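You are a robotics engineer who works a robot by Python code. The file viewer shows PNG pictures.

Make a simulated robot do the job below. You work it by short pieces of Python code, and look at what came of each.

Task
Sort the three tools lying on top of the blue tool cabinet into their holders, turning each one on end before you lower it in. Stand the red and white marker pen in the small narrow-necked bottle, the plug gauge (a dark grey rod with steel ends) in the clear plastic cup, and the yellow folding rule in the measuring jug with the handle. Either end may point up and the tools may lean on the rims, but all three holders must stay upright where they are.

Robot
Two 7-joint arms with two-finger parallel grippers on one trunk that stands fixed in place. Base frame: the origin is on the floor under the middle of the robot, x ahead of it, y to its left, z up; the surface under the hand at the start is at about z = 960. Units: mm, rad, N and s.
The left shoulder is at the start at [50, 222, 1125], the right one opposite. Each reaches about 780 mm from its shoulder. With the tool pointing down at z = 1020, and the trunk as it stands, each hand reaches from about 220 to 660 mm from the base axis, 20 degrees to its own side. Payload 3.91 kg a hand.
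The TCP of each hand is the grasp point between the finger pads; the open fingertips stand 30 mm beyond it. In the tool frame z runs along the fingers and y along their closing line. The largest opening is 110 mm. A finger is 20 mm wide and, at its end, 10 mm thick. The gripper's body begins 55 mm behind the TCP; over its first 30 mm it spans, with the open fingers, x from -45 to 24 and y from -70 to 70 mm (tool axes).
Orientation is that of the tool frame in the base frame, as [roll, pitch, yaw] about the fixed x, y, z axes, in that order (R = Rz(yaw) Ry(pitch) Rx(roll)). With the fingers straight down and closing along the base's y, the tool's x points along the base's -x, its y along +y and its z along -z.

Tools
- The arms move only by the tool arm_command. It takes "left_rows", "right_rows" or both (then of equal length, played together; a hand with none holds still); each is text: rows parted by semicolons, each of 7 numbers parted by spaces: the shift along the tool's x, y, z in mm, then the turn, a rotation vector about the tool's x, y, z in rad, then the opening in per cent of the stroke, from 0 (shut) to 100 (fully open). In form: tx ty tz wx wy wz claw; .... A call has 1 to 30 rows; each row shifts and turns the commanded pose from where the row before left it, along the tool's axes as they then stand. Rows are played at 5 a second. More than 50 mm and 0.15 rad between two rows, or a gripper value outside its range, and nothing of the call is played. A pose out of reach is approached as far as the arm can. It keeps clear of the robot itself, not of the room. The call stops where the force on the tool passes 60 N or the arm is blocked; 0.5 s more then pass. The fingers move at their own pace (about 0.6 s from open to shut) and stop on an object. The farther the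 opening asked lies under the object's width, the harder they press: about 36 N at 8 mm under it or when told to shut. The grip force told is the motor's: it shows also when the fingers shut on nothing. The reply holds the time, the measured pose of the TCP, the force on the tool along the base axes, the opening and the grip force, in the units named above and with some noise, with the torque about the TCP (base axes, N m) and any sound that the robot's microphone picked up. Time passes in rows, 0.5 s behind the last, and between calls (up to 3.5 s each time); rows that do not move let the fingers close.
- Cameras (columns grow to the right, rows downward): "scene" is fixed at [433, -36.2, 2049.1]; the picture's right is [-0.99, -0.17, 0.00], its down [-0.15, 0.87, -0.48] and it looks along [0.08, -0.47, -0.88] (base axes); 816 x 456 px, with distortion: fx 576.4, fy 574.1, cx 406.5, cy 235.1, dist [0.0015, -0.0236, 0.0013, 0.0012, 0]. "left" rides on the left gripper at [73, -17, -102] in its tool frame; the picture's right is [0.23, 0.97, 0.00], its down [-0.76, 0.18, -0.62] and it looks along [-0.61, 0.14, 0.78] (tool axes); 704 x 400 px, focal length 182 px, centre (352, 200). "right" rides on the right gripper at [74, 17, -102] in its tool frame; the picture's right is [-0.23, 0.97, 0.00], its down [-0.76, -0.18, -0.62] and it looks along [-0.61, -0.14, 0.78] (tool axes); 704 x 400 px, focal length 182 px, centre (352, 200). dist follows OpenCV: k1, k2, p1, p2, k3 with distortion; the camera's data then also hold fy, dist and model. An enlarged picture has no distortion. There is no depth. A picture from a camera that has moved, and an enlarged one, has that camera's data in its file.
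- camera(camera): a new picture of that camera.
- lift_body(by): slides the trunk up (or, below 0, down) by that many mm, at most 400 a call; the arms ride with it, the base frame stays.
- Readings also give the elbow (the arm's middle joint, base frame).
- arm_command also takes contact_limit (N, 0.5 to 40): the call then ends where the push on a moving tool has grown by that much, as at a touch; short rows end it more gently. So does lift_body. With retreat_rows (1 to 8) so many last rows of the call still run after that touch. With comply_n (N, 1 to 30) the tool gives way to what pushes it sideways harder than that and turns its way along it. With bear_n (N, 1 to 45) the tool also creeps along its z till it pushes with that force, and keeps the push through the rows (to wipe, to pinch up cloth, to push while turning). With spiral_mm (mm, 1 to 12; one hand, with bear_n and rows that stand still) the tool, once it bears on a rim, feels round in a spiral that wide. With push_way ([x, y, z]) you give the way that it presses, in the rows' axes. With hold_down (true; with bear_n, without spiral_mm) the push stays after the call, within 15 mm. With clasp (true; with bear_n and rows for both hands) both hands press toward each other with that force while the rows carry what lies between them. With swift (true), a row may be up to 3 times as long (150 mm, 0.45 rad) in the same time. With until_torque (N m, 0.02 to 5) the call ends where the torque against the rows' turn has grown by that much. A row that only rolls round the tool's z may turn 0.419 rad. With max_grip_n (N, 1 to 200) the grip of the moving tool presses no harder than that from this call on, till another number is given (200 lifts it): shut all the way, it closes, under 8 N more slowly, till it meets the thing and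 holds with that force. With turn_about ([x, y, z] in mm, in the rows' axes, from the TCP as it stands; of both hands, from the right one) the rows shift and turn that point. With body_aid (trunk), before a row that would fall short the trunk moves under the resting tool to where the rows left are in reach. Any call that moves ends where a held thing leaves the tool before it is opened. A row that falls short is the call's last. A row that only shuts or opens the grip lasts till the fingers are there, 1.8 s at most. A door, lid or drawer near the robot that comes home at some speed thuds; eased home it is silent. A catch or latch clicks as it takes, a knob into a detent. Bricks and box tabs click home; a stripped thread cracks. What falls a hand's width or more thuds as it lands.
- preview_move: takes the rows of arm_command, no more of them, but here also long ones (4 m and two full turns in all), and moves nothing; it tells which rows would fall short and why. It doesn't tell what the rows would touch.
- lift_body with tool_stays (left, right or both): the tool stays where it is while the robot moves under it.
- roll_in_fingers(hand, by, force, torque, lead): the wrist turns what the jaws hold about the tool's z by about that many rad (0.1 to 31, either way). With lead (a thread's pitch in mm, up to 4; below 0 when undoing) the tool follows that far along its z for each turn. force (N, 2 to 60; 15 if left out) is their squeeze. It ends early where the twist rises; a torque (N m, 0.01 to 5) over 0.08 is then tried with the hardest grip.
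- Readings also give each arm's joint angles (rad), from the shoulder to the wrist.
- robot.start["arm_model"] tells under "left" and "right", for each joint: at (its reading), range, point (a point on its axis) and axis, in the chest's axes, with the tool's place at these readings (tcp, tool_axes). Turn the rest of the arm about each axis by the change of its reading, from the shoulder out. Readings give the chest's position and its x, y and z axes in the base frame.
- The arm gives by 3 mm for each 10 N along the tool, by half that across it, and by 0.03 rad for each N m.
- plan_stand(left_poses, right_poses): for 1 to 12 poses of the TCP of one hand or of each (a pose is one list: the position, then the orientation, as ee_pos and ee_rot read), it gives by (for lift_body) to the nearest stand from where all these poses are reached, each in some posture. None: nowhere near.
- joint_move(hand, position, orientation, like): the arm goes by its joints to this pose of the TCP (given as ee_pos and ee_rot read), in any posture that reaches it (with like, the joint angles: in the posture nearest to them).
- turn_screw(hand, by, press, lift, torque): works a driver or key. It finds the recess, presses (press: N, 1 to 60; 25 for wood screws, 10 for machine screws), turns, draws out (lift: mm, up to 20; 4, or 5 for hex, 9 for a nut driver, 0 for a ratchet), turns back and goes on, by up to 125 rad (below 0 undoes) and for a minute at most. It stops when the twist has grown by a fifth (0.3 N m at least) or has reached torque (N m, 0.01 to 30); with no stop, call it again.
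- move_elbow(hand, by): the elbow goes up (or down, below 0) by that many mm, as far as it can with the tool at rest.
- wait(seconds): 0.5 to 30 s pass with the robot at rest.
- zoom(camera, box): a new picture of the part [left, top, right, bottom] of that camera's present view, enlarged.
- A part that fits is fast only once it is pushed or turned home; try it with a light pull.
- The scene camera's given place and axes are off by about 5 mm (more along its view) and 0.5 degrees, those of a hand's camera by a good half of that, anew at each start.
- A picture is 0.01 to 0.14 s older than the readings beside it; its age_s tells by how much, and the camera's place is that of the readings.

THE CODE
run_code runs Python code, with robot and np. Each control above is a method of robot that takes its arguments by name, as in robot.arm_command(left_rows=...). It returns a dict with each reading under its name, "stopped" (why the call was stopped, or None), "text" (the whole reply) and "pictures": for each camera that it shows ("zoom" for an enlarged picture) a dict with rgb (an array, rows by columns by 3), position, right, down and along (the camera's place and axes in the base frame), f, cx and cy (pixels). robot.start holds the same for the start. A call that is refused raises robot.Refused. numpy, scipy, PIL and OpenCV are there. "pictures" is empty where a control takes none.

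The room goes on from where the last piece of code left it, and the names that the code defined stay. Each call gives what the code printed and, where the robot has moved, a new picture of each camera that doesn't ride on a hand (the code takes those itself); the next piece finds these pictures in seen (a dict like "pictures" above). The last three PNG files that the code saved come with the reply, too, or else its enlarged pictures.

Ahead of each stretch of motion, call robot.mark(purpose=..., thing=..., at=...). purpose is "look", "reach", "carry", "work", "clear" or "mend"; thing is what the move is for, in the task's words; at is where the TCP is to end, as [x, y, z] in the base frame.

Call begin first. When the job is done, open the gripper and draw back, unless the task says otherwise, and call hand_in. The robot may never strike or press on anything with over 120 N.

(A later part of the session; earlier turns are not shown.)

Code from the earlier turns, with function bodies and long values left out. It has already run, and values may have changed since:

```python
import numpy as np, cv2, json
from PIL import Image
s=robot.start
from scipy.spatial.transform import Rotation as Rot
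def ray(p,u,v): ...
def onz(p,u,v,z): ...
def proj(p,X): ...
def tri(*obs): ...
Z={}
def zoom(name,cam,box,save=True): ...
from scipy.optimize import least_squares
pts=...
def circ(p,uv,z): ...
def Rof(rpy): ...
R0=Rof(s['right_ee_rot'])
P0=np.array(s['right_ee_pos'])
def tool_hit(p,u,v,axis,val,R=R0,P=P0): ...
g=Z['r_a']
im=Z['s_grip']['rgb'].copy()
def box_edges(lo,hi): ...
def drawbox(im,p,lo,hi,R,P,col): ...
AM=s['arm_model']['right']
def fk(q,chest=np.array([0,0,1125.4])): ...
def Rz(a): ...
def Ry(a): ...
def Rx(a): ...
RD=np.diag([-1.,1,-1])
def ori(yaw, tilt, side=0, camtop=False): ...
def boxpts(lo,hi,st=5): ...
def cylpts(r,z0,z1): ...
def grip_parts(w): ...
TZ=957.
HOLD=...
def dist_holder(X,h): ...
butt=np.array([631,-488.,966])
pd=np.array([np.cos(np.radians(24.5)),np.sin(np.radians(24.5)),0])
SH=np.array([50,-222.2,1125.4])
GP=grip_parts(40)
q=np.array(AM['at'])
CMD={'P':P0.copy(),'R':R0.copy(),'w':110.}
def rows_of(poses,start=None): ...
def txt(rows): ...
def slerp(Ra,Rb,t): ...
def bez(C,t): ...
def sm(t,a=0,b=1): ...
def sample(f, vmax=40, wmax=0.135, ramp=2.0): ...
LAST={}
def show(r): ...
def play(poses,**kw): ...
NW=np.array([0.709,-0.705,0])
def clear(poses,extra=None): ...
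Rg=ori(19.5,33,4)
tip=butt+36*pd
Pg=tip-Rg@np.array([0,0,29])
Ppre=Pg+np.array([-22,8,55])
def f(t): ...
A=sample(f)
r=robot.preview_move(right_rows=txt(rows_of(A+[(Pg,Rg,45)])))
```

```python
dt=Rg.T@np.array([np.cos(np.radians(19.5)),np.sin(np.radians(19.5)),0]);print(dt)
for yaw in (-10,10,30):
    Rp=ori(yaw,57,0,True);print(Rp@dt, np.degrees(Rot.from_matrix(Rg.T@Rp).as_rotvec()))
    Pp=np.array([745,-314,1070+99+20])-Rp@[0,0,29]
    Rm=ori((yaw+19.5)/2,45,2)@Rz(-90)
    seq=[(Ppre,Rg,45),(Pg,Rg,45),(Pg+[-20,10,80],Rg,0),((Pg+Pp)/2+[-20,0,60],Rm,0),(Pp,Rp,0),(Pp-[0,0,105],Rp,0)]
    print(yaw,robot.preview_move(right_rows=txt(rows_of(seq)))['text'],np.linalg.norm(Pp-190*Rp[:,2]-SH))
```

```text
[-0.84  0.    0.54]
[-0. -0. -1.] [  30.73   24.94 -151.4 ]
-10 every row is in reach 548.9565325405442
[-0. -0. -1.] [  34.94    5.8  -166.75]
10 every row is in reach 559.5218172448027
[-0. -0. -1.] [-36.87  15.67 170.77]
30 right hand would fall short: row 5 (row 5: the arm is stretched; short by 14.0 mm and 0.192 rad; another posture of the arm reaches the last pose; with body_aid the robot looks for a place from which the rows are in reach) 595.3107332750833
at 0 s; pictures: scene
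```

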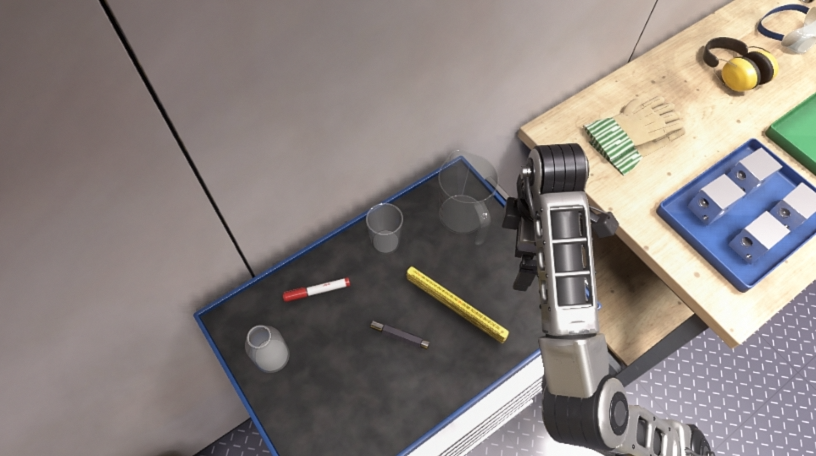

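```python
POSE={n:(P0,R0) for n in Z if n.startswith('r_')}
robot.mark(purpose='reach',thing='red and white marker pen',at=[float(x) for x in Pg])
r=play(A)
def cur(): return np.array(LAST['right_ee_pos']),Rof(LAST['right_ee_rot'])
def cam(name,c='right',save=True):
    r=robot.camera(camera=c);Z[name]=r['pictures'][c];POSE[name]=cur()
    if save: Image.fromarray(Z[name]['rgb']).save(name+'.png')
    return r
r=cam('r1');print(r['text'])
```

```text
stop None | pos [ 626.1 -470.1 1044.1] err [-0.2  -1.36 -1.16] roterr deg [ 0.13  0.01 -0.26]
 F [0.3, -0.5, 0.8] T [0.01, 0.0, -0.04] w 44.9 0.0 q [1.979, 0.185, 2.138, 0.817, 1.377, 1.183, 1.812] elb [319.8, -290.9, 1229.7] chest [-0.6, -0.5, 1125.8]
  ["right joints allow a turn about the tool's z of: [1.047, -4.887]"]
taken
at 3 s; pictures: scene, r1.png
```

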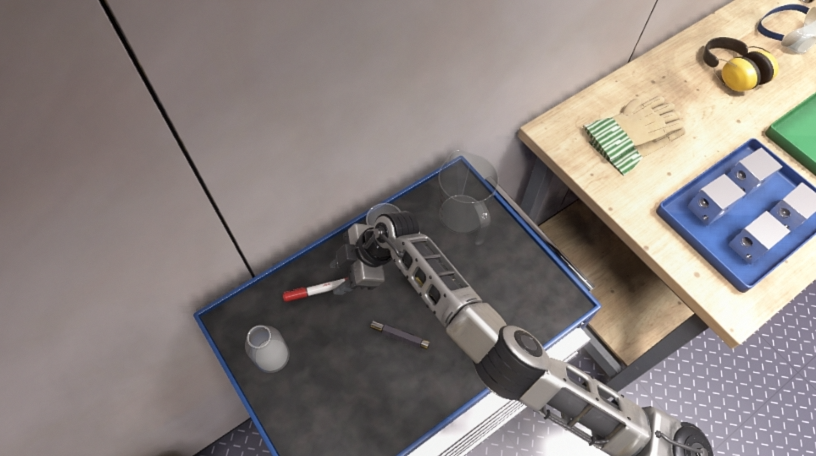

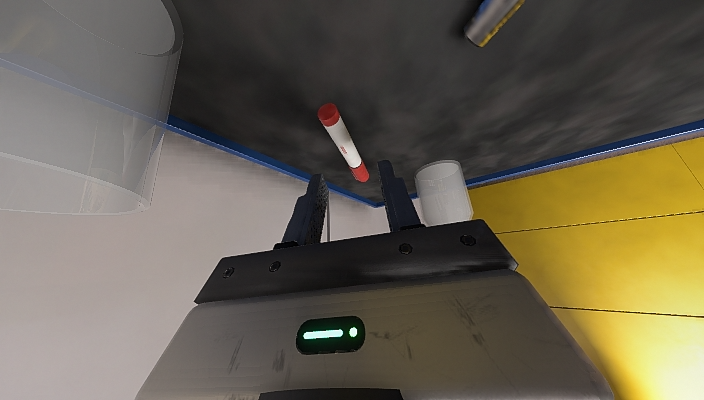

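```python
def zr(name,box,c='right',save=True):
    z=zoom(name,c,box,save);POSE[name]=cur();return z
zr('r1_a',[270,95,470,209])
zr('r1_b',[370,140,530,231])
zr('s1_grip',[290,225,426,301],'scene')
print({k:v for k,v in Z['r1_a'].items() if k!='rgb'});print({k:v for k,v in Z['r1_b'].items() if k!='rgb'});print({k:v for k,v in Z['r1'].items() if k!='rgb'})
P,R=cur();print(R.T@(Z['r1']['position']-P), R0.T@(Z['r_a']['position']-P0))
```

```text
{'position': array([ 508.6, -491. , 1088.3]), 'right': array([-0.14,  0.99,  0.06]), 'down': array([ 0.32, -0.01,  0.95]), 'along': array([ 0.94,  0.16, -0.32]), 'f': 640.4, 'cx': 288.8, 'cy': 368.4, 'age_s': 0.13}
{'position': array([ 508.6, -491. , 1088.3]), 'right': array([-0.14,  0.99,  0.06]), 'down': array([ 0.32, -0.01,  0.95]), 'along': array([ 0.94,  0.16, -0.32]), 'f': 802.3, 'cx': -78.8, 'cy': 263.7, 'age_s': 0.13}
{'position': array([ 508.6, -491. , 1088.3]), 'right': array([-0.14,  0.99,  0.06]), 'down': array([ 0.32, -0.01,  0.95]), 'along': array([ 0.94,  0.16, -0.32]), 'f': 182.5, 'cx': 352.0, 'cy': 200.0, 'age_s': 0.13}
[  74.05   15.94 -102.27] [  73.     15.39 -102.77]
at 3 s; pictures: r1_a.png, r1_b.png, s1_grip.png
```

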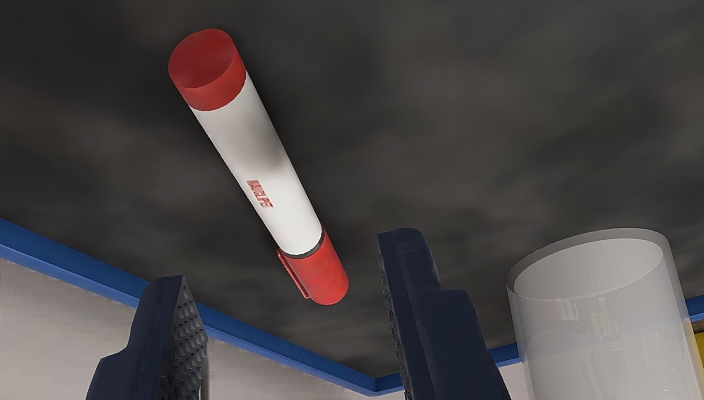

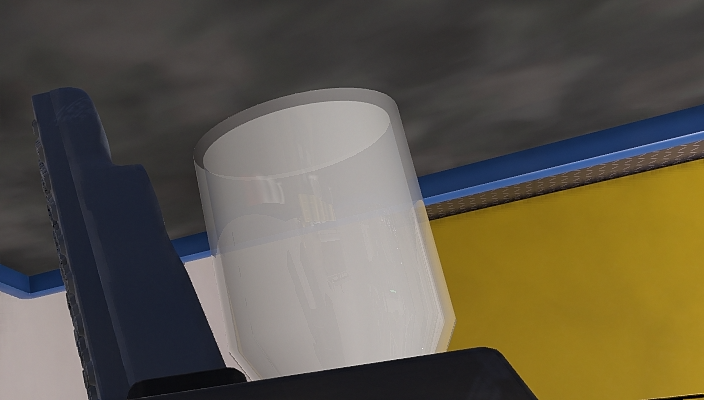

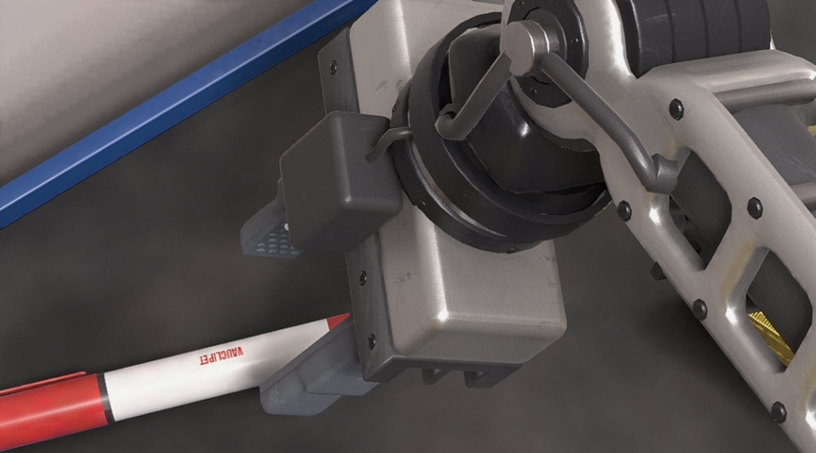

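```python
zr('r1_c',[420,0,560,80])
cam('l1','left')
zr('s1_corner',[500,260,660,350],'scene')
```

```text
at 3 s; pictures: r1_c.png, l1.png, s1_corner.png
```

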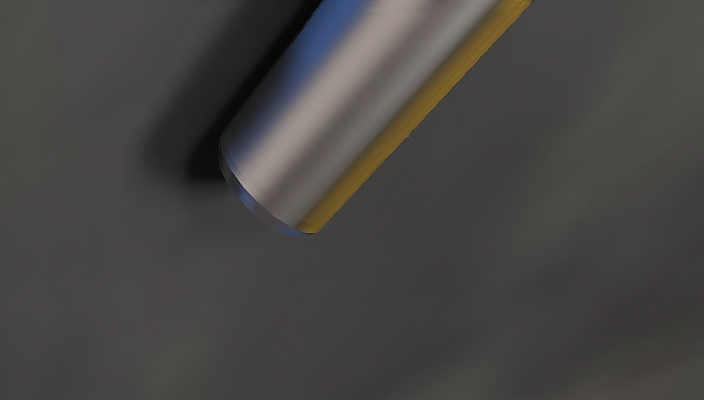

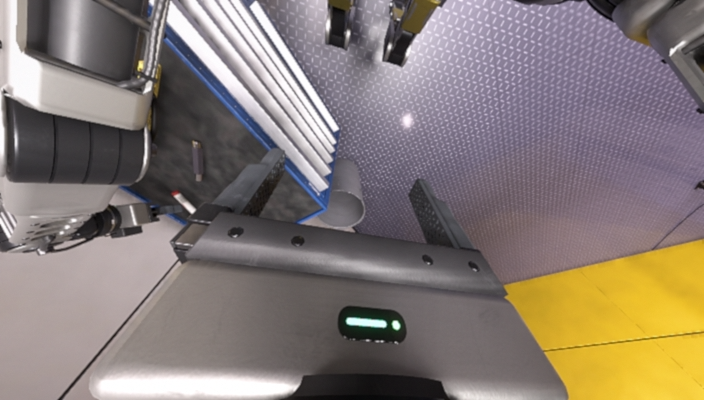

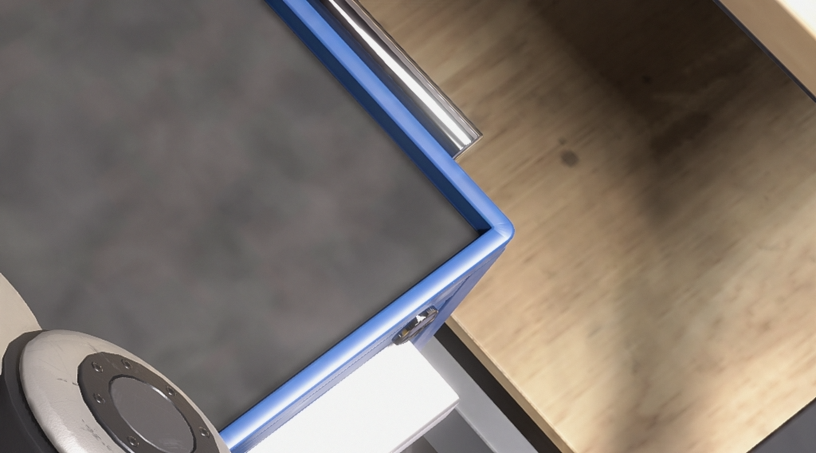

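```python
RL0=Rof(s['left_ee_rot'])
def corr(n,x):
    p=dict(Z[n])
    if n[0]=='s': dp,dr=x[0:3],x[3:6]
    elif n[0]=='r': R=POSE[n][1];dp,dr=R@x[6:9],R@x[9:12]
    else: dp,dr=RL0@x[12:15],RL0@x[15:18]
    M=Rot.from_rotvec(np.radians(dr)).as_matrix()
    p['position']=p['position']+dp
    for k in('right','down','along'):p[k]=M@p[k]
    return p
# camera-consistent tool pose (camera data carry their own reading)
CAMT=np.array([73.5,16.6,-102.4])
def toolpose(n):
    R=POSE[n][1]
    return (Z[n]['position']-R@CAMT,R) if n[0]=='r' else POSE[n]
pts['pb']=[('s_pen',592,177),('r_a',579,279),('l_a',488,283),('r1_a',201,58)]
pts['botbase']=[('s_bottle',429,298),('r1_b',296,140)]
pts['text']=[('s_pen',459,195),('r_a',606,316),('r1_a',260,194),('l_a',525,336)]
pts['corner2']=[('s_bottle',5,70),('r1_a',376,378)]
pts['corner1']=[('s_jug',347,46),('r_a',97,183)]
pts['jugbot']=[('s_jug',353,295),('r_a',261,113)]
pts['gl']=[('s_gauge',240,161),('r_b',398,369),('l_a',581,233),('r1_c',268,197)]
fo=[('r_c',313,82,1,55.1),('r_a',303,178,1,-55.1),('r1_a',378,234,1,22.45),('r1_a',183,275,1,-22.45),('r_c',314,155,-1,55.1),('r_a',335,242,-1,-55.1),('r1_a',208,340,-1,-22.45),('s1_grip',241,252,-1,-22.45),('s1_grip',260,388,-1,22.45)]
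def bundle():
    keys=list(pts)
    X0=np.concatenate([np.zeros(18),[9.5,30,0]]+[tri(*[(Z[n],u,v) for n,u,v in pts[k]])[0] for k in keys])
    def res(x):
        r=list(x[:18]/np.array([5,5,8,.5,.5,.5]+[3,3,3,.3,.3,.3]*2))+[(x[18]-9.5)/1,(x[19]-29.7)/.7,x[20]/.7]
        C={}
        def e(n,u,v,X,sg):
            if n not in C:C[n]=corr(n,x)
            o,d=ray(C[n],u,v);return list(np.cross(X-o,d)/sg)
        for i,k in enumerate(keys):
            for n,u,v in pts[k]: r+=e(n,u,v,x[21+3*i:24+3*i],.8)
        for n,u,v,sx,y in fo:
            P,R=toolpose(n);r+=e(n,u,v,P+R@[sx*x[18],y+np.sign(y)*x[20],x[19]],.5 if n[0]=='r' else 1.)
        return np.array(r)
    o=least_squares(res,X0,loss='soft_l1');x=o.x
    print('scene',x[:6],'right',x[6:12],'left',x[12:18],'tip',x[18:21],'rms',np.sqrt(np.mean(o.fun**2)),'max',np.abs(o.fun).max())
    sd=np.sqrt(np.diag(np.linalg.inv(o.jac.T@o.jac)))
    for i,k in enumerate(keys): print(k,x[21+3*i:24+3*i],sd[21+3*i:24+3*i])
    return x,{k:x[21+3*i:24+3*i] for i,k in enumerate(keys)}
XC,PT=bundle()
C=lambda n:corr(n,XC)
zp=PT['pb'][2]
print('pen',onz(C('s_pen'),592,177,zp),onz(C('s_pen'),203,271,zp+1),onz(C('s_pen'),345,237,zp))
o,d1=ray(C('r1_a'),168,69);o,d2=ray(C('r1_a'),235,48);print('dia',np.linalg.norm(d1-d2)*np.linalg.norm(PT['pb']-o))
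for z in (955,957,959,961): print(z,circ(C('r1_b'),[(194,158),(240,112),(300,92),(345,87),(390,97)],z),circ(C('s_bottle'),[(535,290),(420,403),(500,372),(350,378)],z))
```

```text
scene [ 1.35  3.56  0.4  -0.11  0.28  0.01] right [ 5.32  1.87 -0.3  -0.13  0.13  0.05] left [ 2.44 -1.03 -0.41  0.04  0.28  0.  ] tip [ 9.74 29.84  0.54] rms 0.45155748933188855 max 1.7824794629777685
rivet [ 308.95 -422.52  992.5 ] [1.1  1.04 2.31]
100 [ 396.68 -470.2   992.64] [1.04 0.9  2.02]
200 [ 483.91 -514.94  992.05] [1.1  0.91 1.85]
gs [ 445.14 -379.81  968.64] [1.23 0.95 2.06]
gl [ 560.97 -404.44  968.46] [1.04 0.78 1.35]
pb [ 625.15 -486.7   966.4 ] [1.25 0.7  1.58]
cuprim [ 568.74 -595.45 1055.41] [1.24 1.16 1.71]
cupbot [ 568.75 -595.88  959.13] [1.38 1.31 2.12]
botbase [ 740.1  -312.35  959.8 ] [1.34 1.13 1.29]
text [ 667.33 -469.04  974.91] [1.35 0.67 1.42]
corner2 [ 903.4  -364.95  957.27] [1.91 1.02 1.3 ]
corner1 [ 438.32 -847.62  961.08] [1.66 3.83 4.41]
jugbot [ 415.93 -695.43  950.51] [1.41 2.46 3.98]
pen [ 625.   -486.72  966.4 ] [ 747.49 -429.97  967.4 ] [ 703.35 -450.61  966.4 ]
dia 16.6493284002157
955 (array([ 745.87, -309.18,   34.46]), np.float64(0.19929988685002087)) (array([ 741.3 , -313.29,   34.31]), np.float64(0.42326673240882684))
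957 (array([ 742.16, -311.96,   33.94]), np.float64(0.19624635880293795)) (array([ 740.74, -312.78,   34.25]), np.float64(0.42249329215885467))
959 (array([ 738.45, -314.75,   33.41]), np.float64(0.19319283063911996)) (array([ 740.18, -312.27,   34.18]), np.float64(0.4217198500934387))
961 (array([ 734.74, -317.53,   32.88]), np.float64(0.19013930247209743)) (array([ 739.62, -311.75,   34.12]), np.float64(0.4209464101081437))
at 3 s; pictures: none, as the robot has not moved
```

```python
TZ=957.7
HOLD={'cup':(np.array([568.7,-595.6]),29,37,1056),'jug':(np.array([416,-692.]),52,61,1102),'bottle':(np.array([740.3,-312.5]),34,30,1069)}
butt=np.array([625.1,-486.7,966.4]);pd=np.array([np.cos(np.radians(24.8)),np.sin(np.radians(24.8)),0])
Rg=ori(21,33,3); tip=butt+35*pd; tip[2]=TZ+1.3+5.45+1.5
Pg=tip-Rg@np.array([0,0,30])
print('reach',np.linalg.norm(Pg-190*Rg[:,2]-SH),Pg)
Pa,Ra=CMD['P'].copy(),CMD['R'].copy()
err=np.array([0,-1.0,-0.8])
def f(t): return bez([Pa,Pg-err+[-3,1,30],Pg-err],t),slerp(Ra,Rg,sm(t,0,.7)),45+(38-45)*sm(t,0,.5)
B=sample(f,vmax=8)
print(len(B),clear([(p+err,r,w) for p,r,w in B]))
print(robot.preview_move(right_rows=txt(rows_of(B)))['text'])
```

```text
reach 568.1081558150761 [ 641.15 -476.65  991.08]
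10 {('body', 'cup'): 14.1, ('fing', 'table'): 1.3, ('wrist', 'cup'): 33.9}
every row is in reach
at 3 s; pictures: scene
```

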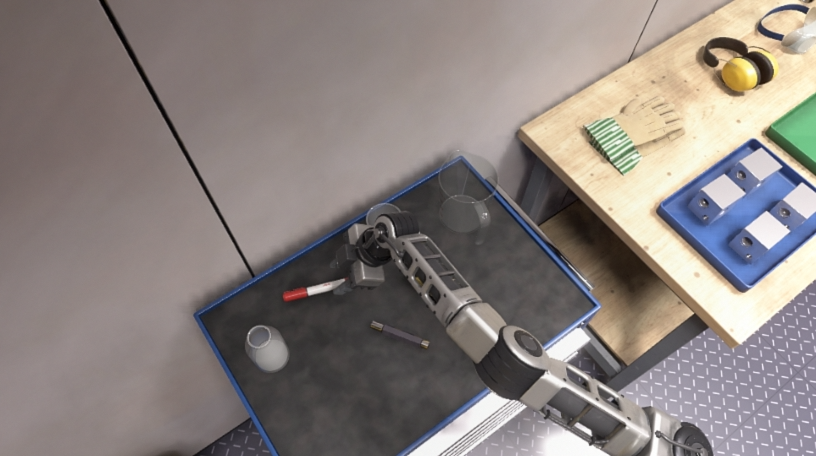

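```python
robot.mark(purpose='reach',thing='red and white marker pen',at=[float(x) for x in Pg])
r=play(B,contact_limit=4)
cam('r2');zr('r2_a',[270,125,450,227]);zr('s2',[280,205,440,305],'scene')
```

```text
stop None | pos [ 639.6 -477.5  991. ] err [-1.55 -1.85 -0.88] roterr deg [ 0.12  0.06 -0.08]
 F [-0.4, -0.2, -0.5] T [-0.05, -0.02, -0.01] w 38.9 0.0 q [1.833, 0.271, 2.183, 0.646, 1.415, 1.154, 1.826] elb [327.1, -314.9, 1187.1] chest [-0.6, -0.4, 1125.8]
  ["right joints allow a turn about the tool's z of: [1.047, -4.887]"]
at 6 s; pictures: scene, r2.png, r2_a.png, s2.png
```

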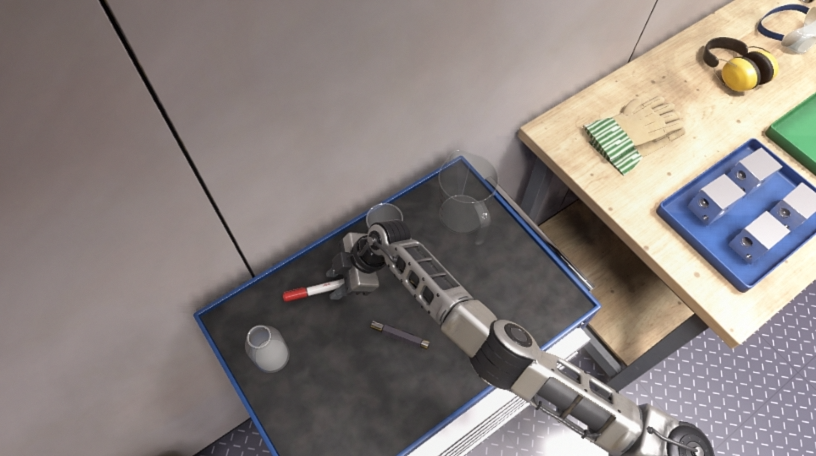

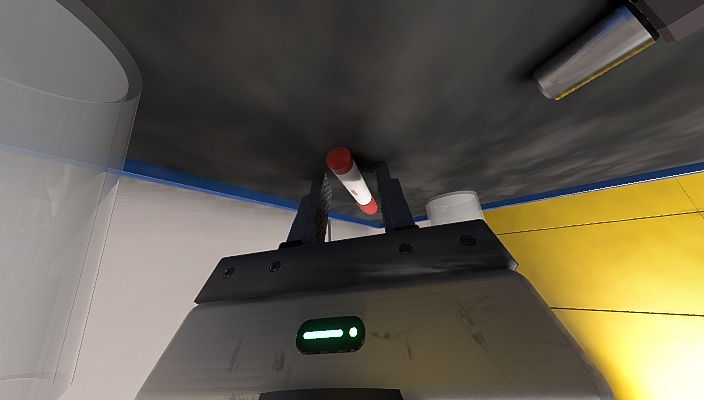

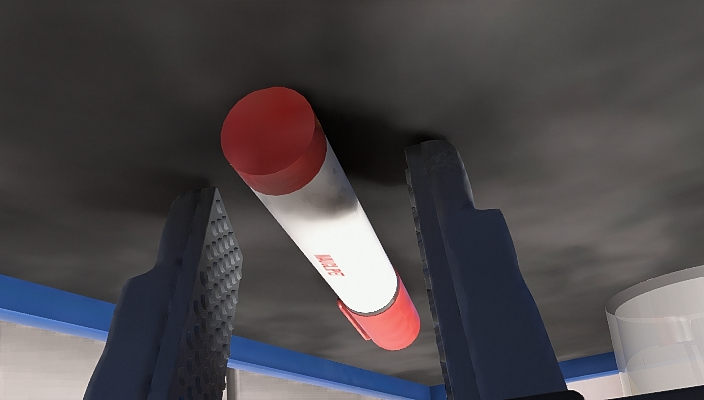

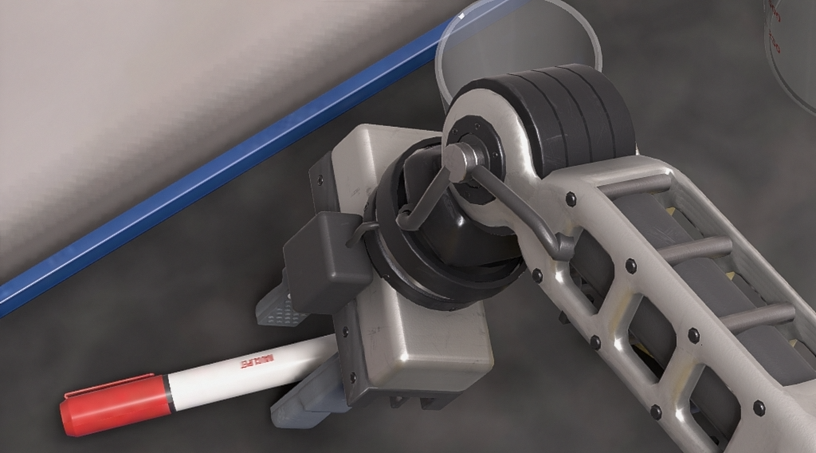

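```python
print(proj(C('r2_a'),PT['pb']),proj(C('r2_a'),PT['text']))
pts['pb'].append(('r2_a',268.5,131));pts['text'].append(('r2_a',330,266));pts['corner2'].append(('r2_a',429,386))
fo+= [('r2_a',405,149,1,19.45),('r2_a',217,187,1,-19.45),('r2_a',243,258,-1,-19.45)]
XC,PT=bundle()
P,R=toolpose('r2_a');print('butt in tool',R.T@(PT['pb']-P),R.T@pd)
```

```text
[266.69 127.33] [327.04 262.61]
scene [ 1.59  3.24 -0.36 -0.12  0.29 -0.01] right [ 5.31  1.93 -0.19 -0.12  0.11  0.04] left [ 2.36 -1.16 -0.33  0.05  0.26  0.01] tip [ 9.62 29.83  0.55] rms 0.44309070337799356 max 1.7702094528716865
rivet [ 309.03 -422.5   992.84] [1.03 0.99 2.25]
100 [ 396.66 -470.1   993.08] [1.   0.85 1.94]
200 [ 483.78 -514.76  992.58] [1.08 0.85 1.75]
gs [ 445.09 -379.81  969.09] [1.2  0.89 1.99]
gl [ 560.87 -404.51  968.76] [1.02 0.72 1.29]
pb [ 624.76 -486.49  967.14] [1.17 0.54 1.22]
cuprim [ 568.47 -595.13 1055.94] [1.22 1.11 1.6 ]
cupbot [ 568.48 -595.55  959.82] [1.35 1.23 1.97]
botbase [ 739.78 -312.54  960.  ] [1.31 1.06 1.25]
text [ 666.78 -468.78  975.73] [1.22 0.55 1.07]
corner2 [ 902.84 -365.12  957.67] [1.74 0.89 0.96]
corner1 [ 438.16 -846.65  962.11] [1.62 3.65 4.25]
jugbot [ 415.83 -694.85  951.4 ] [1.38 2.36 3.86]
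butt in tool [28.11 -2.65 11.01] [-0.84  0.07  0.54]
at 6 s; pictures: none, as the robot has not moved
```

```python
r=play([(CMD['P'],CMD['R'],0)],max_grip_n=25)
zr('r3_a',[270,125,450,227]);zr('s3',[270,235,406,311],'scene')
```

```text
stop None | pos [ 640.3 -476.6  991.6] err [-0.85 -0.95 -0.28] roterr deg [ 0.12  0.06 -0.08]
 F [0.1, -0.3, 0.8] T [0.01, 0.02, -0.01] w 15.7 17.5 q [1.833, 0.271, 2.183, 0.651, 1.415, 1.152, 1.82] elb [327.1, -314.9, 1187.1] chest [-0.6, -0.4, 1125.8]
  ["right joints allow a turn about the tool's z of: [1.047, -4.887]"]
at 7 s; pictures: scene, r3_a.png, s3.png
```

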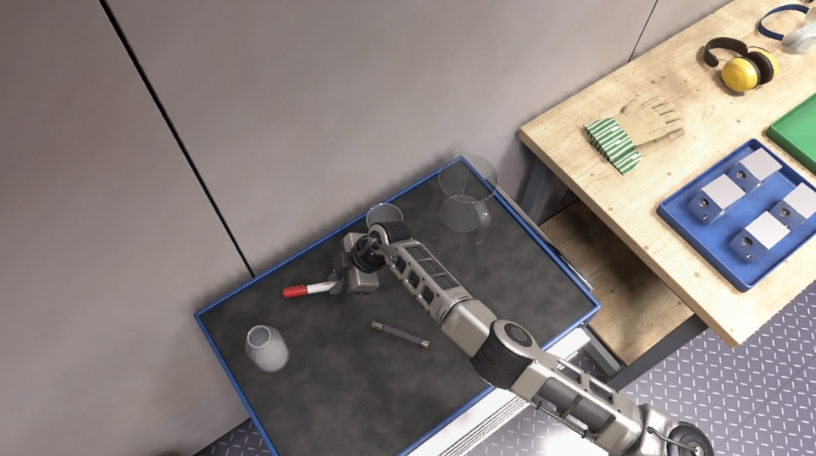

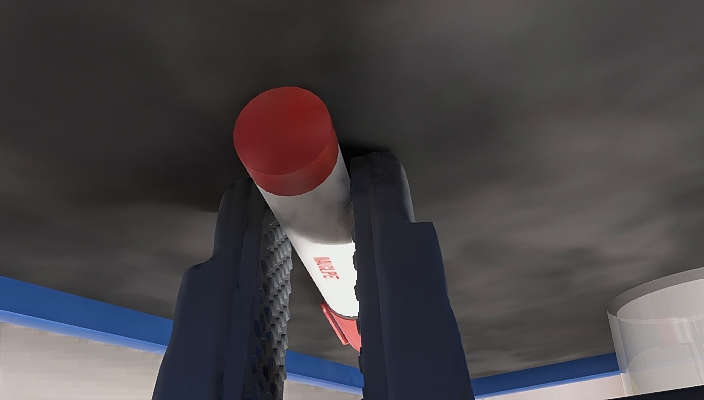

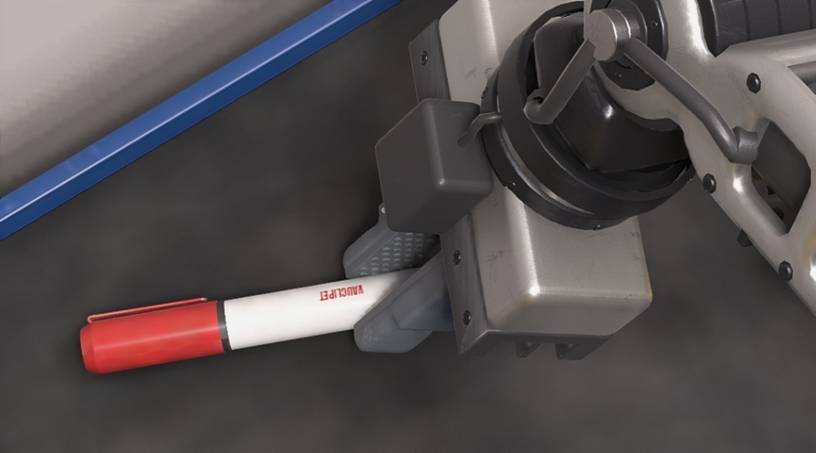

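```python
bt=np.array([28.1,0,11.2]);dt=np.array([-0.841,0,0.541]);dt/=np.linalg.norm(dt)
def rodpts(a,d,L,r):
    u=np.array([0,1.,0]);v=np.cross(d,u)
    return np.array([a+d*l+r*(np.cos(t)*u+np.sin(t)*v) for l in np.linspace(0,L,30) for t in np.linspace(0,2*np.pi,12,endpoint=False)])
pen=rodpts(bt,dt,135,9)
Rp=ori(-12,57.2,0,True);print(Rp@dt)
Pp=np.array([740,-312.5,1069+20])-Rp@(bt+135*dt)+[0.8,0.8,0.8]
Pa,Ra=CMD['P'].copy(),CMD['R'].copy()
print(np.degrees(Rot.from_matrix(Ra.T@Rp).as_rotvec()),Pp)
def f(t): return bez([Pa,Pa+[-12,8,130],Pp+[-60,-70,25],Pp],t),slerp(Ra,Rp,sm(t,.12,.95)),0
A=sample(f,vmax=28,wmax=0.14)
rows=rows_of(A);print(len(A),np.linalg.norm(rows[:,:3],axis=1),np.linalg.norm(rows[:,3:6],axis=1))
print(clear(A[1:],pen));print([round(np.linalg.norm(p-190*r[:,2]-SH)) for p,r,w in A])
print(robot.preview_move(right_rows=txt(rows))['text'])
```

```text
[-0.  0. -1.]
[  30.72   29.09 -148.9 ] [ 716.81 -306.6  1207.25]
25 [ 6.79 20.38 27.17 27.09 20.29 15.22 12.92 11.55 10.64  9.99  9.51  9.16
  8.91  8.75  8.66  8.65  8.73  8.92  9.27  9.87 10.93 13.08 20.26 20.34
  6.79] [0.   0.   0.01 0.09 0.14 0.14 0.14 0.14 0.14 0.14 0.14 0.14 0.14 0.14
 0.14 0.14 0.14 0.14 0.14 0.14 0.14 0.14 0.13 0.03 0.  ]
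{('fing', 'table'): 29.6, ('body', 'cup'): 28.2, ('held', 'table'): 27.5, ('held', 'bottle'): 15.7}
[567, 566, 566, 566, 566, 566, 565, 564, 562, 560, 557, 554, 551, 547, 544, 541, 538, 535, 532, 530, 529, 530, 534, 542, 545]
every row is in reach
at 7 s; pictures: scene
```

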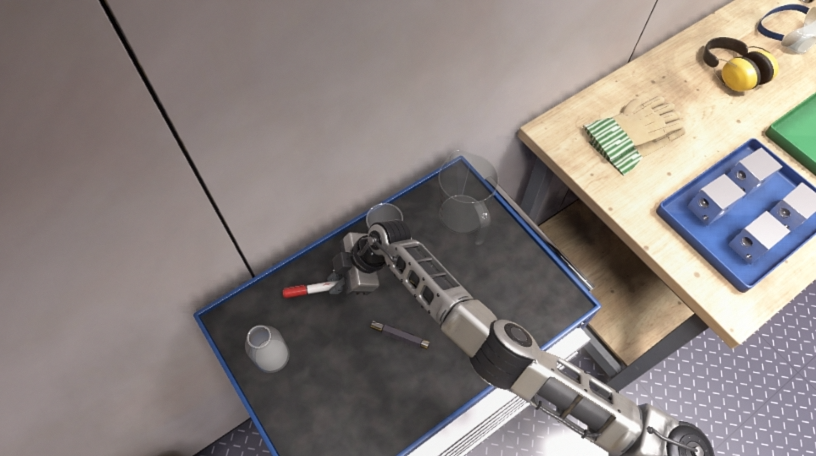

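```python
def f(t): return bez([Pa,Pa+[-12,8,135],Pp+[-45,-50,35],Pp],t),slerp(Ra,Rp,sm(t,.11,.98)),0
A=sample(f,vmax=26,wmax=0.14);print(len(A),clear(A[1:],pen))
robot.mark(purpose='carry',thing='red and white marker pen',at=[float(x) for x in Pp])
r=play(A)
cam('r4');zr('r4_a',[270,115,450,217]);zr('s4',[170,240,380,380],'scene')
```

```text
25 {('fing', 'table'): 27.6, ('body', 'cup'): 27.3, ('held', 'table'): 25.5, ('held', 'bottle'): 14.1}
stop None | pos [ 716.4 -308.  1206.3] err [-0.41 -1.4  -0.95] roterr deg [0.12 0.17 0.26]
 F [0.6, 0.0, -0.5] T [0.01, -0.01, 0.0] w 15.7 21.7 q [2.187, -0.248, 2.251, 0.89, 1.14, 0.654, -0.394] elb [296.9, -164.3, 1284.5] chest [0.7, 1.6, 1126.3]
  ["right joints allow a turn about the tool's z of: [0.175, -2.618]"]
at 12 s; pictures: scene, r4.png, r4_a.png, s4.png
```

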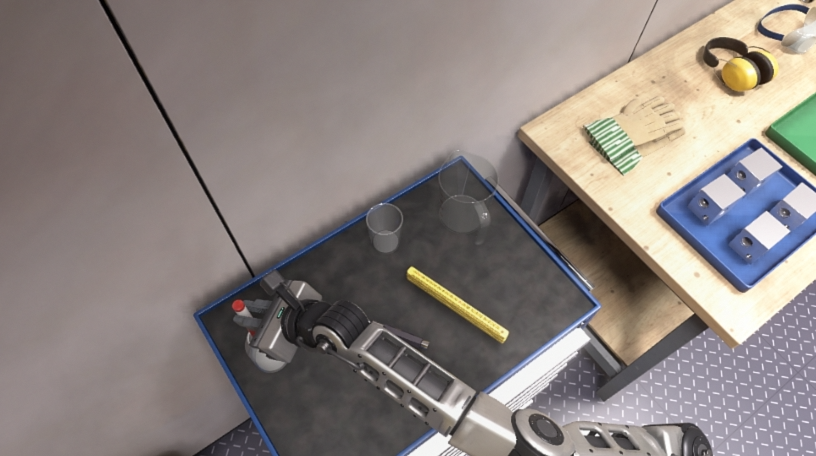

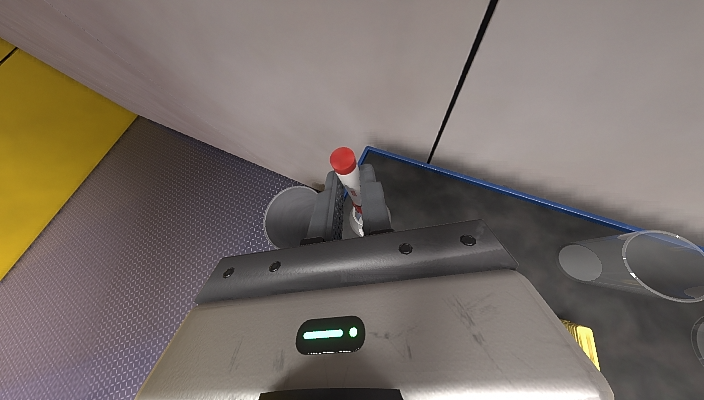

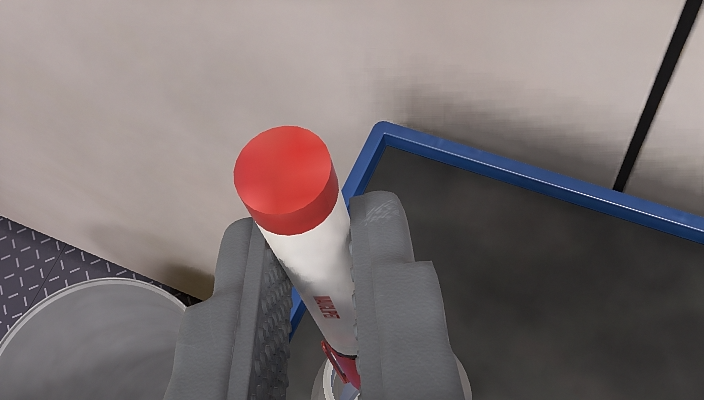

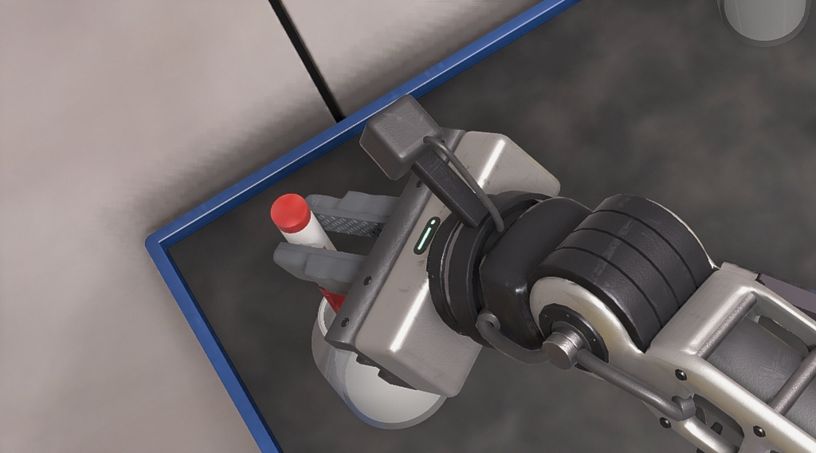

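```python
zr('r4_b',[300,175,420,243],save=False);zr('r4_c',[530,215,704,314]);zr('s4_b',[185,290,321,366],'scene',False)
def overlay(n,curves,out):
    im=Z[n]['rgb'].copy();im=cv2.resize(im,None,fx=1.5,fy=1.5,interpolation=cv2.INTER_CUBIC)
    for X,col in curves:
        for u in proj(C(n),X)*1.5: cv2.circle(im,tuple(int(a) for a in np.round(u)),1,col,-1)
    Image.fromarray(im).save(out)
def ring(c,ax,r,n=48):
    ax=np.array(ax,float);u=np.cross(ax,[0.3,1,0.1]);u/=np.linalg.norm(u);v=np.cross(ax,u)
    return np.array([c+r*(np.cos(t)*u+np.sin(t)*v) for t in np.linspace(0,2*np.pi,n,endpoint=False)])
P,R=toolpose('r4_b');print(P+R@bt,P+R@(bt+135*dt))
cv=[(ring(P+R@bt,R@dt,8.3),(0,255,0)),(ring(P+R@(bt+85*dt),R@dt,8.6),(0,255,0)),(ring(P+R@(bt+131*dt),R@dt,9),(0,255,255)),(ring(np.array([740,-312.5,1069]),[0,0,1],18.1),(0,0,255)),(ring(np.array([740,-312.5,1069]),[0,0,1],21.1),(0,0,255))]
overlay('r4_b',cv,'o1.png');overlay('s4_b',cv,'o2.png')
```

```text
[ 741.89 -313.66 1223.39] [ 741.38 -313.36 1088.39]
at 12 s; pictures: r4_c.png, o1.png, o2.png
```

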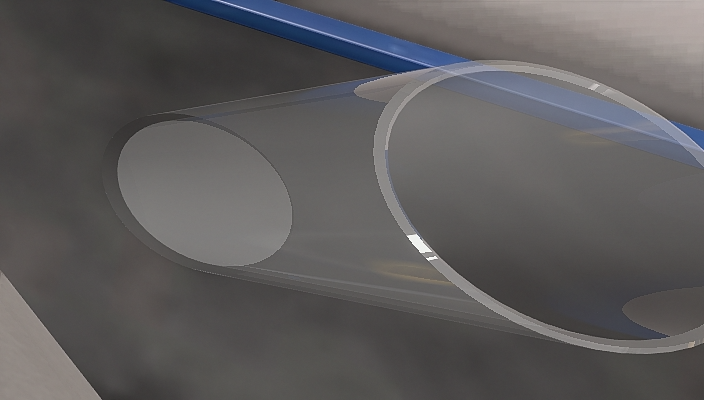

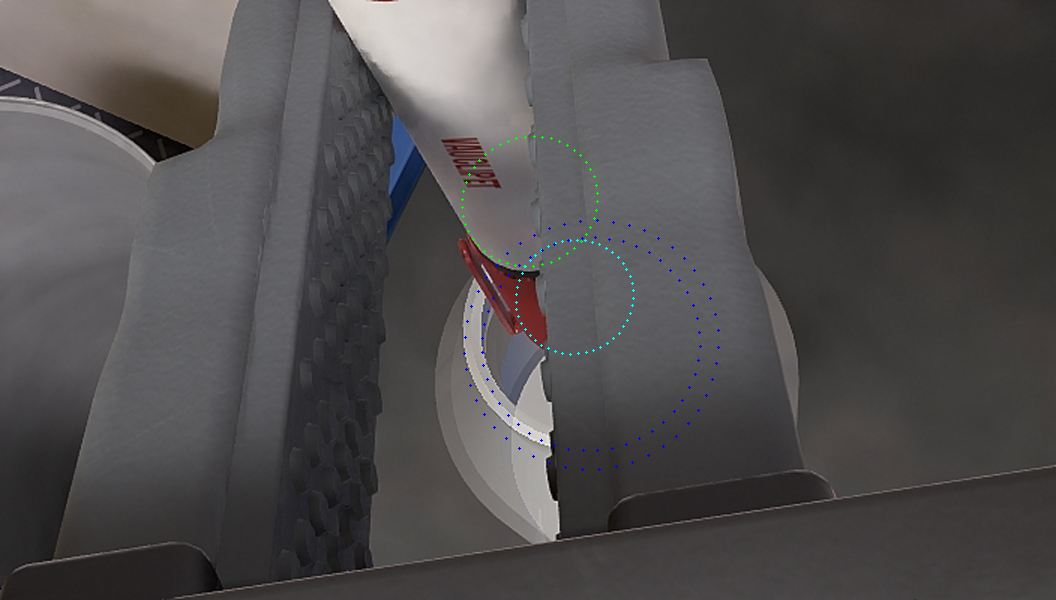

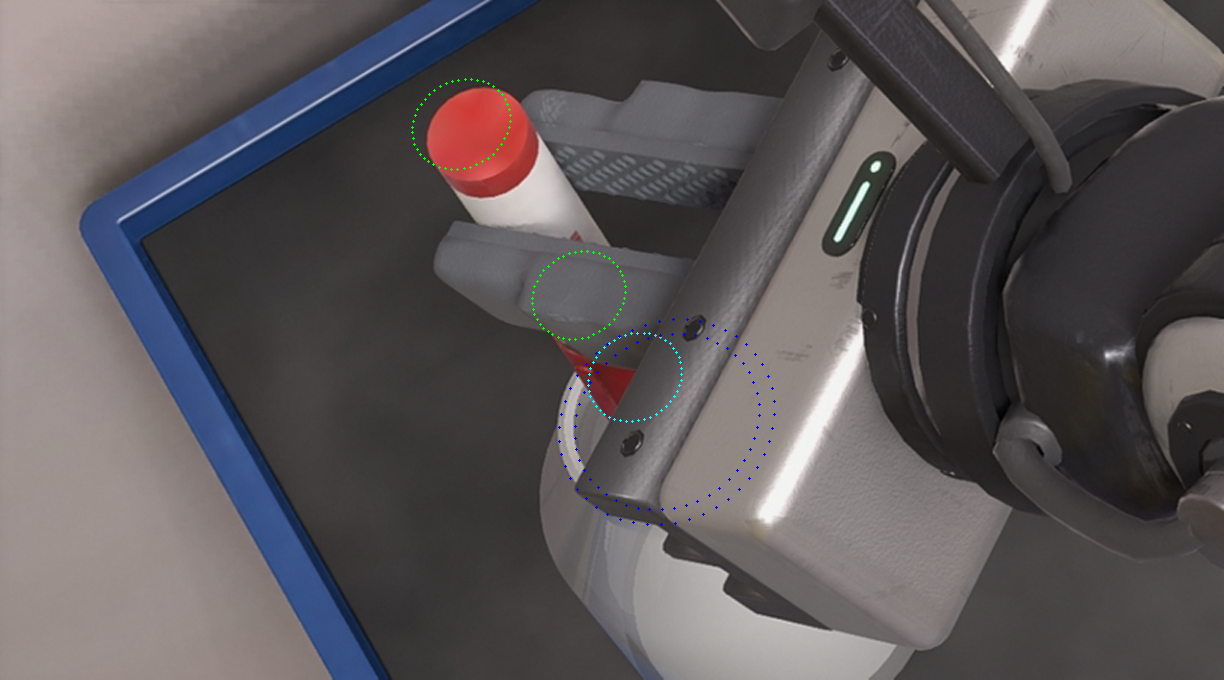

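```python
pts['corner2'].append(('r4_a',386,146));pts['cupbot'].append(('r4_c',203,193))
pts['pb4']=[('r4_a',283,170),('s4_b',477/1.5,133/1.5)]
fo+=[('s4_b',454/1.5,222/1.5,1,-7.85)]
XC,PT=bundle()
P,R=toolpose('r4_b');print('butt in tool',R.T@(PT['pb4']-P),P,cur()[0])
for z in (1062,1066,1069,1072,1076):
    a=circ(C('s_bottle'),[(283,195),(362,120),(426,182),(348,256)],z)[0]
    e=[np.linalg.norm(onz(C('r4_b'),u/1.5,v/1.5,z)[:2]-a[:2])-a[2] for u,v in [(475,277),(462,330),(475,390),(510,430),(548,448)]]
    print(z,a,np.round(e,1))
for z in (1052,1056,1060):
    print(z,circ(C('s_cup'),[(277,172),(497,172),(387,77),(387,268)],z),circ(C('r4_c'),[(374,150),(500,60),(630,353),(440,275),(690,135),(400,90)],z))
```

```text
scene [ 2.8  -0.31  2.55  0.1   0.33 -0.05] right [ 5.22  1.88 -0.01 -0.09  0.08  0.01] left [ 2.3  -1.07 -0.58  0.07  0.28 -0.  ] tip [ 9.62 29.71  0.51] rms 0.4581985624859632 max 1.822789977185053
rivet [ 309.13 -422.65  993.03] [0.96 0.92 2.15]
100 [ 396.83 -470.21  993.33] [0.94 0.8  1.85]
200 [ 483.93 -514.81  992.88] [0.97 0.81 1.65]
gs [ 445.27 -379.95  969.12] [1.14 0.8  1.91]
gl [ 561.14 -404.64  968.79] [0.91 0.63 1.17]
pb [ 624.99 -486.55  967.24] [0.96 0.5  1.05]
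cuprim [ 568.62 -595.17 1056.27] [1.07 1.08 1.49]
cupbot [ 568.32 -595.11  960.45] [0.91 1.03 1.47]
botbase [ 740.29 -312.58  959.97] [1.19 0.93 1.21]
text [ 667.04 -468.84  975.81] [1.   0.49 0.95]
corner2 [ 903.69 -365.23  957.84] [1.25 0.59 0.9 ]
corner1 [ 437.95 -845.03  963.97] [1.45 3.48 3.82]
jugbot [ 415.78 -694.08  952.72] [1.24 2.23 3.56]
pb4 [ 739.68 -313.82 1224.42] [1.94 0.77 3.24]
butt in tool [27.8   0.6   8.85] [ 717.72 -308.61 1205.92] [ 716.4 -308.  1206.3]
1062 [ 743.59 -316.26   21.21] [3.5 4.  4.  3.3 2.2]
1066 [ 742.35 -315.13   21.13] [2.5 2.6 2.6 1.9 1. ]
1069 [ 741.41 -314.28   21.06] [1.7 1.6 1.5 0.9 0.1]
1072 [ 740.48 -313.43   21.  ] [ 1.   0.7  0.4 -0.2 -0.7]
1076 [ 739.24 -312.3    20.91] [ 0.1 -0.6 -1.1 -1.5 -1.9]
1052 (array([ 569.45, -598.08,   37.13]), np.float64(0.0340673128664406)) (array([ 566.44, -600.54,   37.92]), np.float64(0.5185676615053296))
1056 (array([ 568.91, -595.84,   36.98]), np.float64(0.03393099541076339)) (array([ 567.97, -596.44,   37.37]), np.float64(0.5110436239806404))
1060 (array([ 568.38, -593.59,   36.84]), np.float64(0.03379467796627722)) (array([ 569.49, -592.34,   36.82]), np.float64(0.5035195862693556))
at 12 s; pictures: none, as the robot has not moved
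```

```python
HOLD['bottle']=(np.array([740.4,-313]),34,30,1072)
Pa,Ra=CMD['P'].copy(),CMD['R'].copy()
Pe=Pa.copy();Pe[2]=1100.7+0.8
robot.mark(purpose='carry',thing='red and white marker pen',at=[float(x) for x in Pe])
r=play(sample(lambda t:(Pa+(Pe-Pa)*t,Ra,0),vmax=13,ramp=3))
cam('r5');zr('r5_a',[260,130,460,244]);zr('s5',[200,295,336,385],'scene')
```

```text
stop None | pos [ 716.9 -308.3 1098.9] err [ 0.09 -1.7  -2.6 ] roterr deg [-0.3   0.02 -0.15]
 F [-0.4, 0.3, -0.4] T [0.03, -0.03, -0.01] w 15.7 21.9 q [2.15, -0.237, 2.496, 1.103, 1.292, 0.354, -0.712] elb [303.3, -166.7, 1271.2] chest [0.1, 0.5, 1124.3]
  ["right joints allow a turn about the tool's z of: [0.0, -2.269]"]
at 15 s; pictures: scene, r5.png, r5_a.png, s5.png
```

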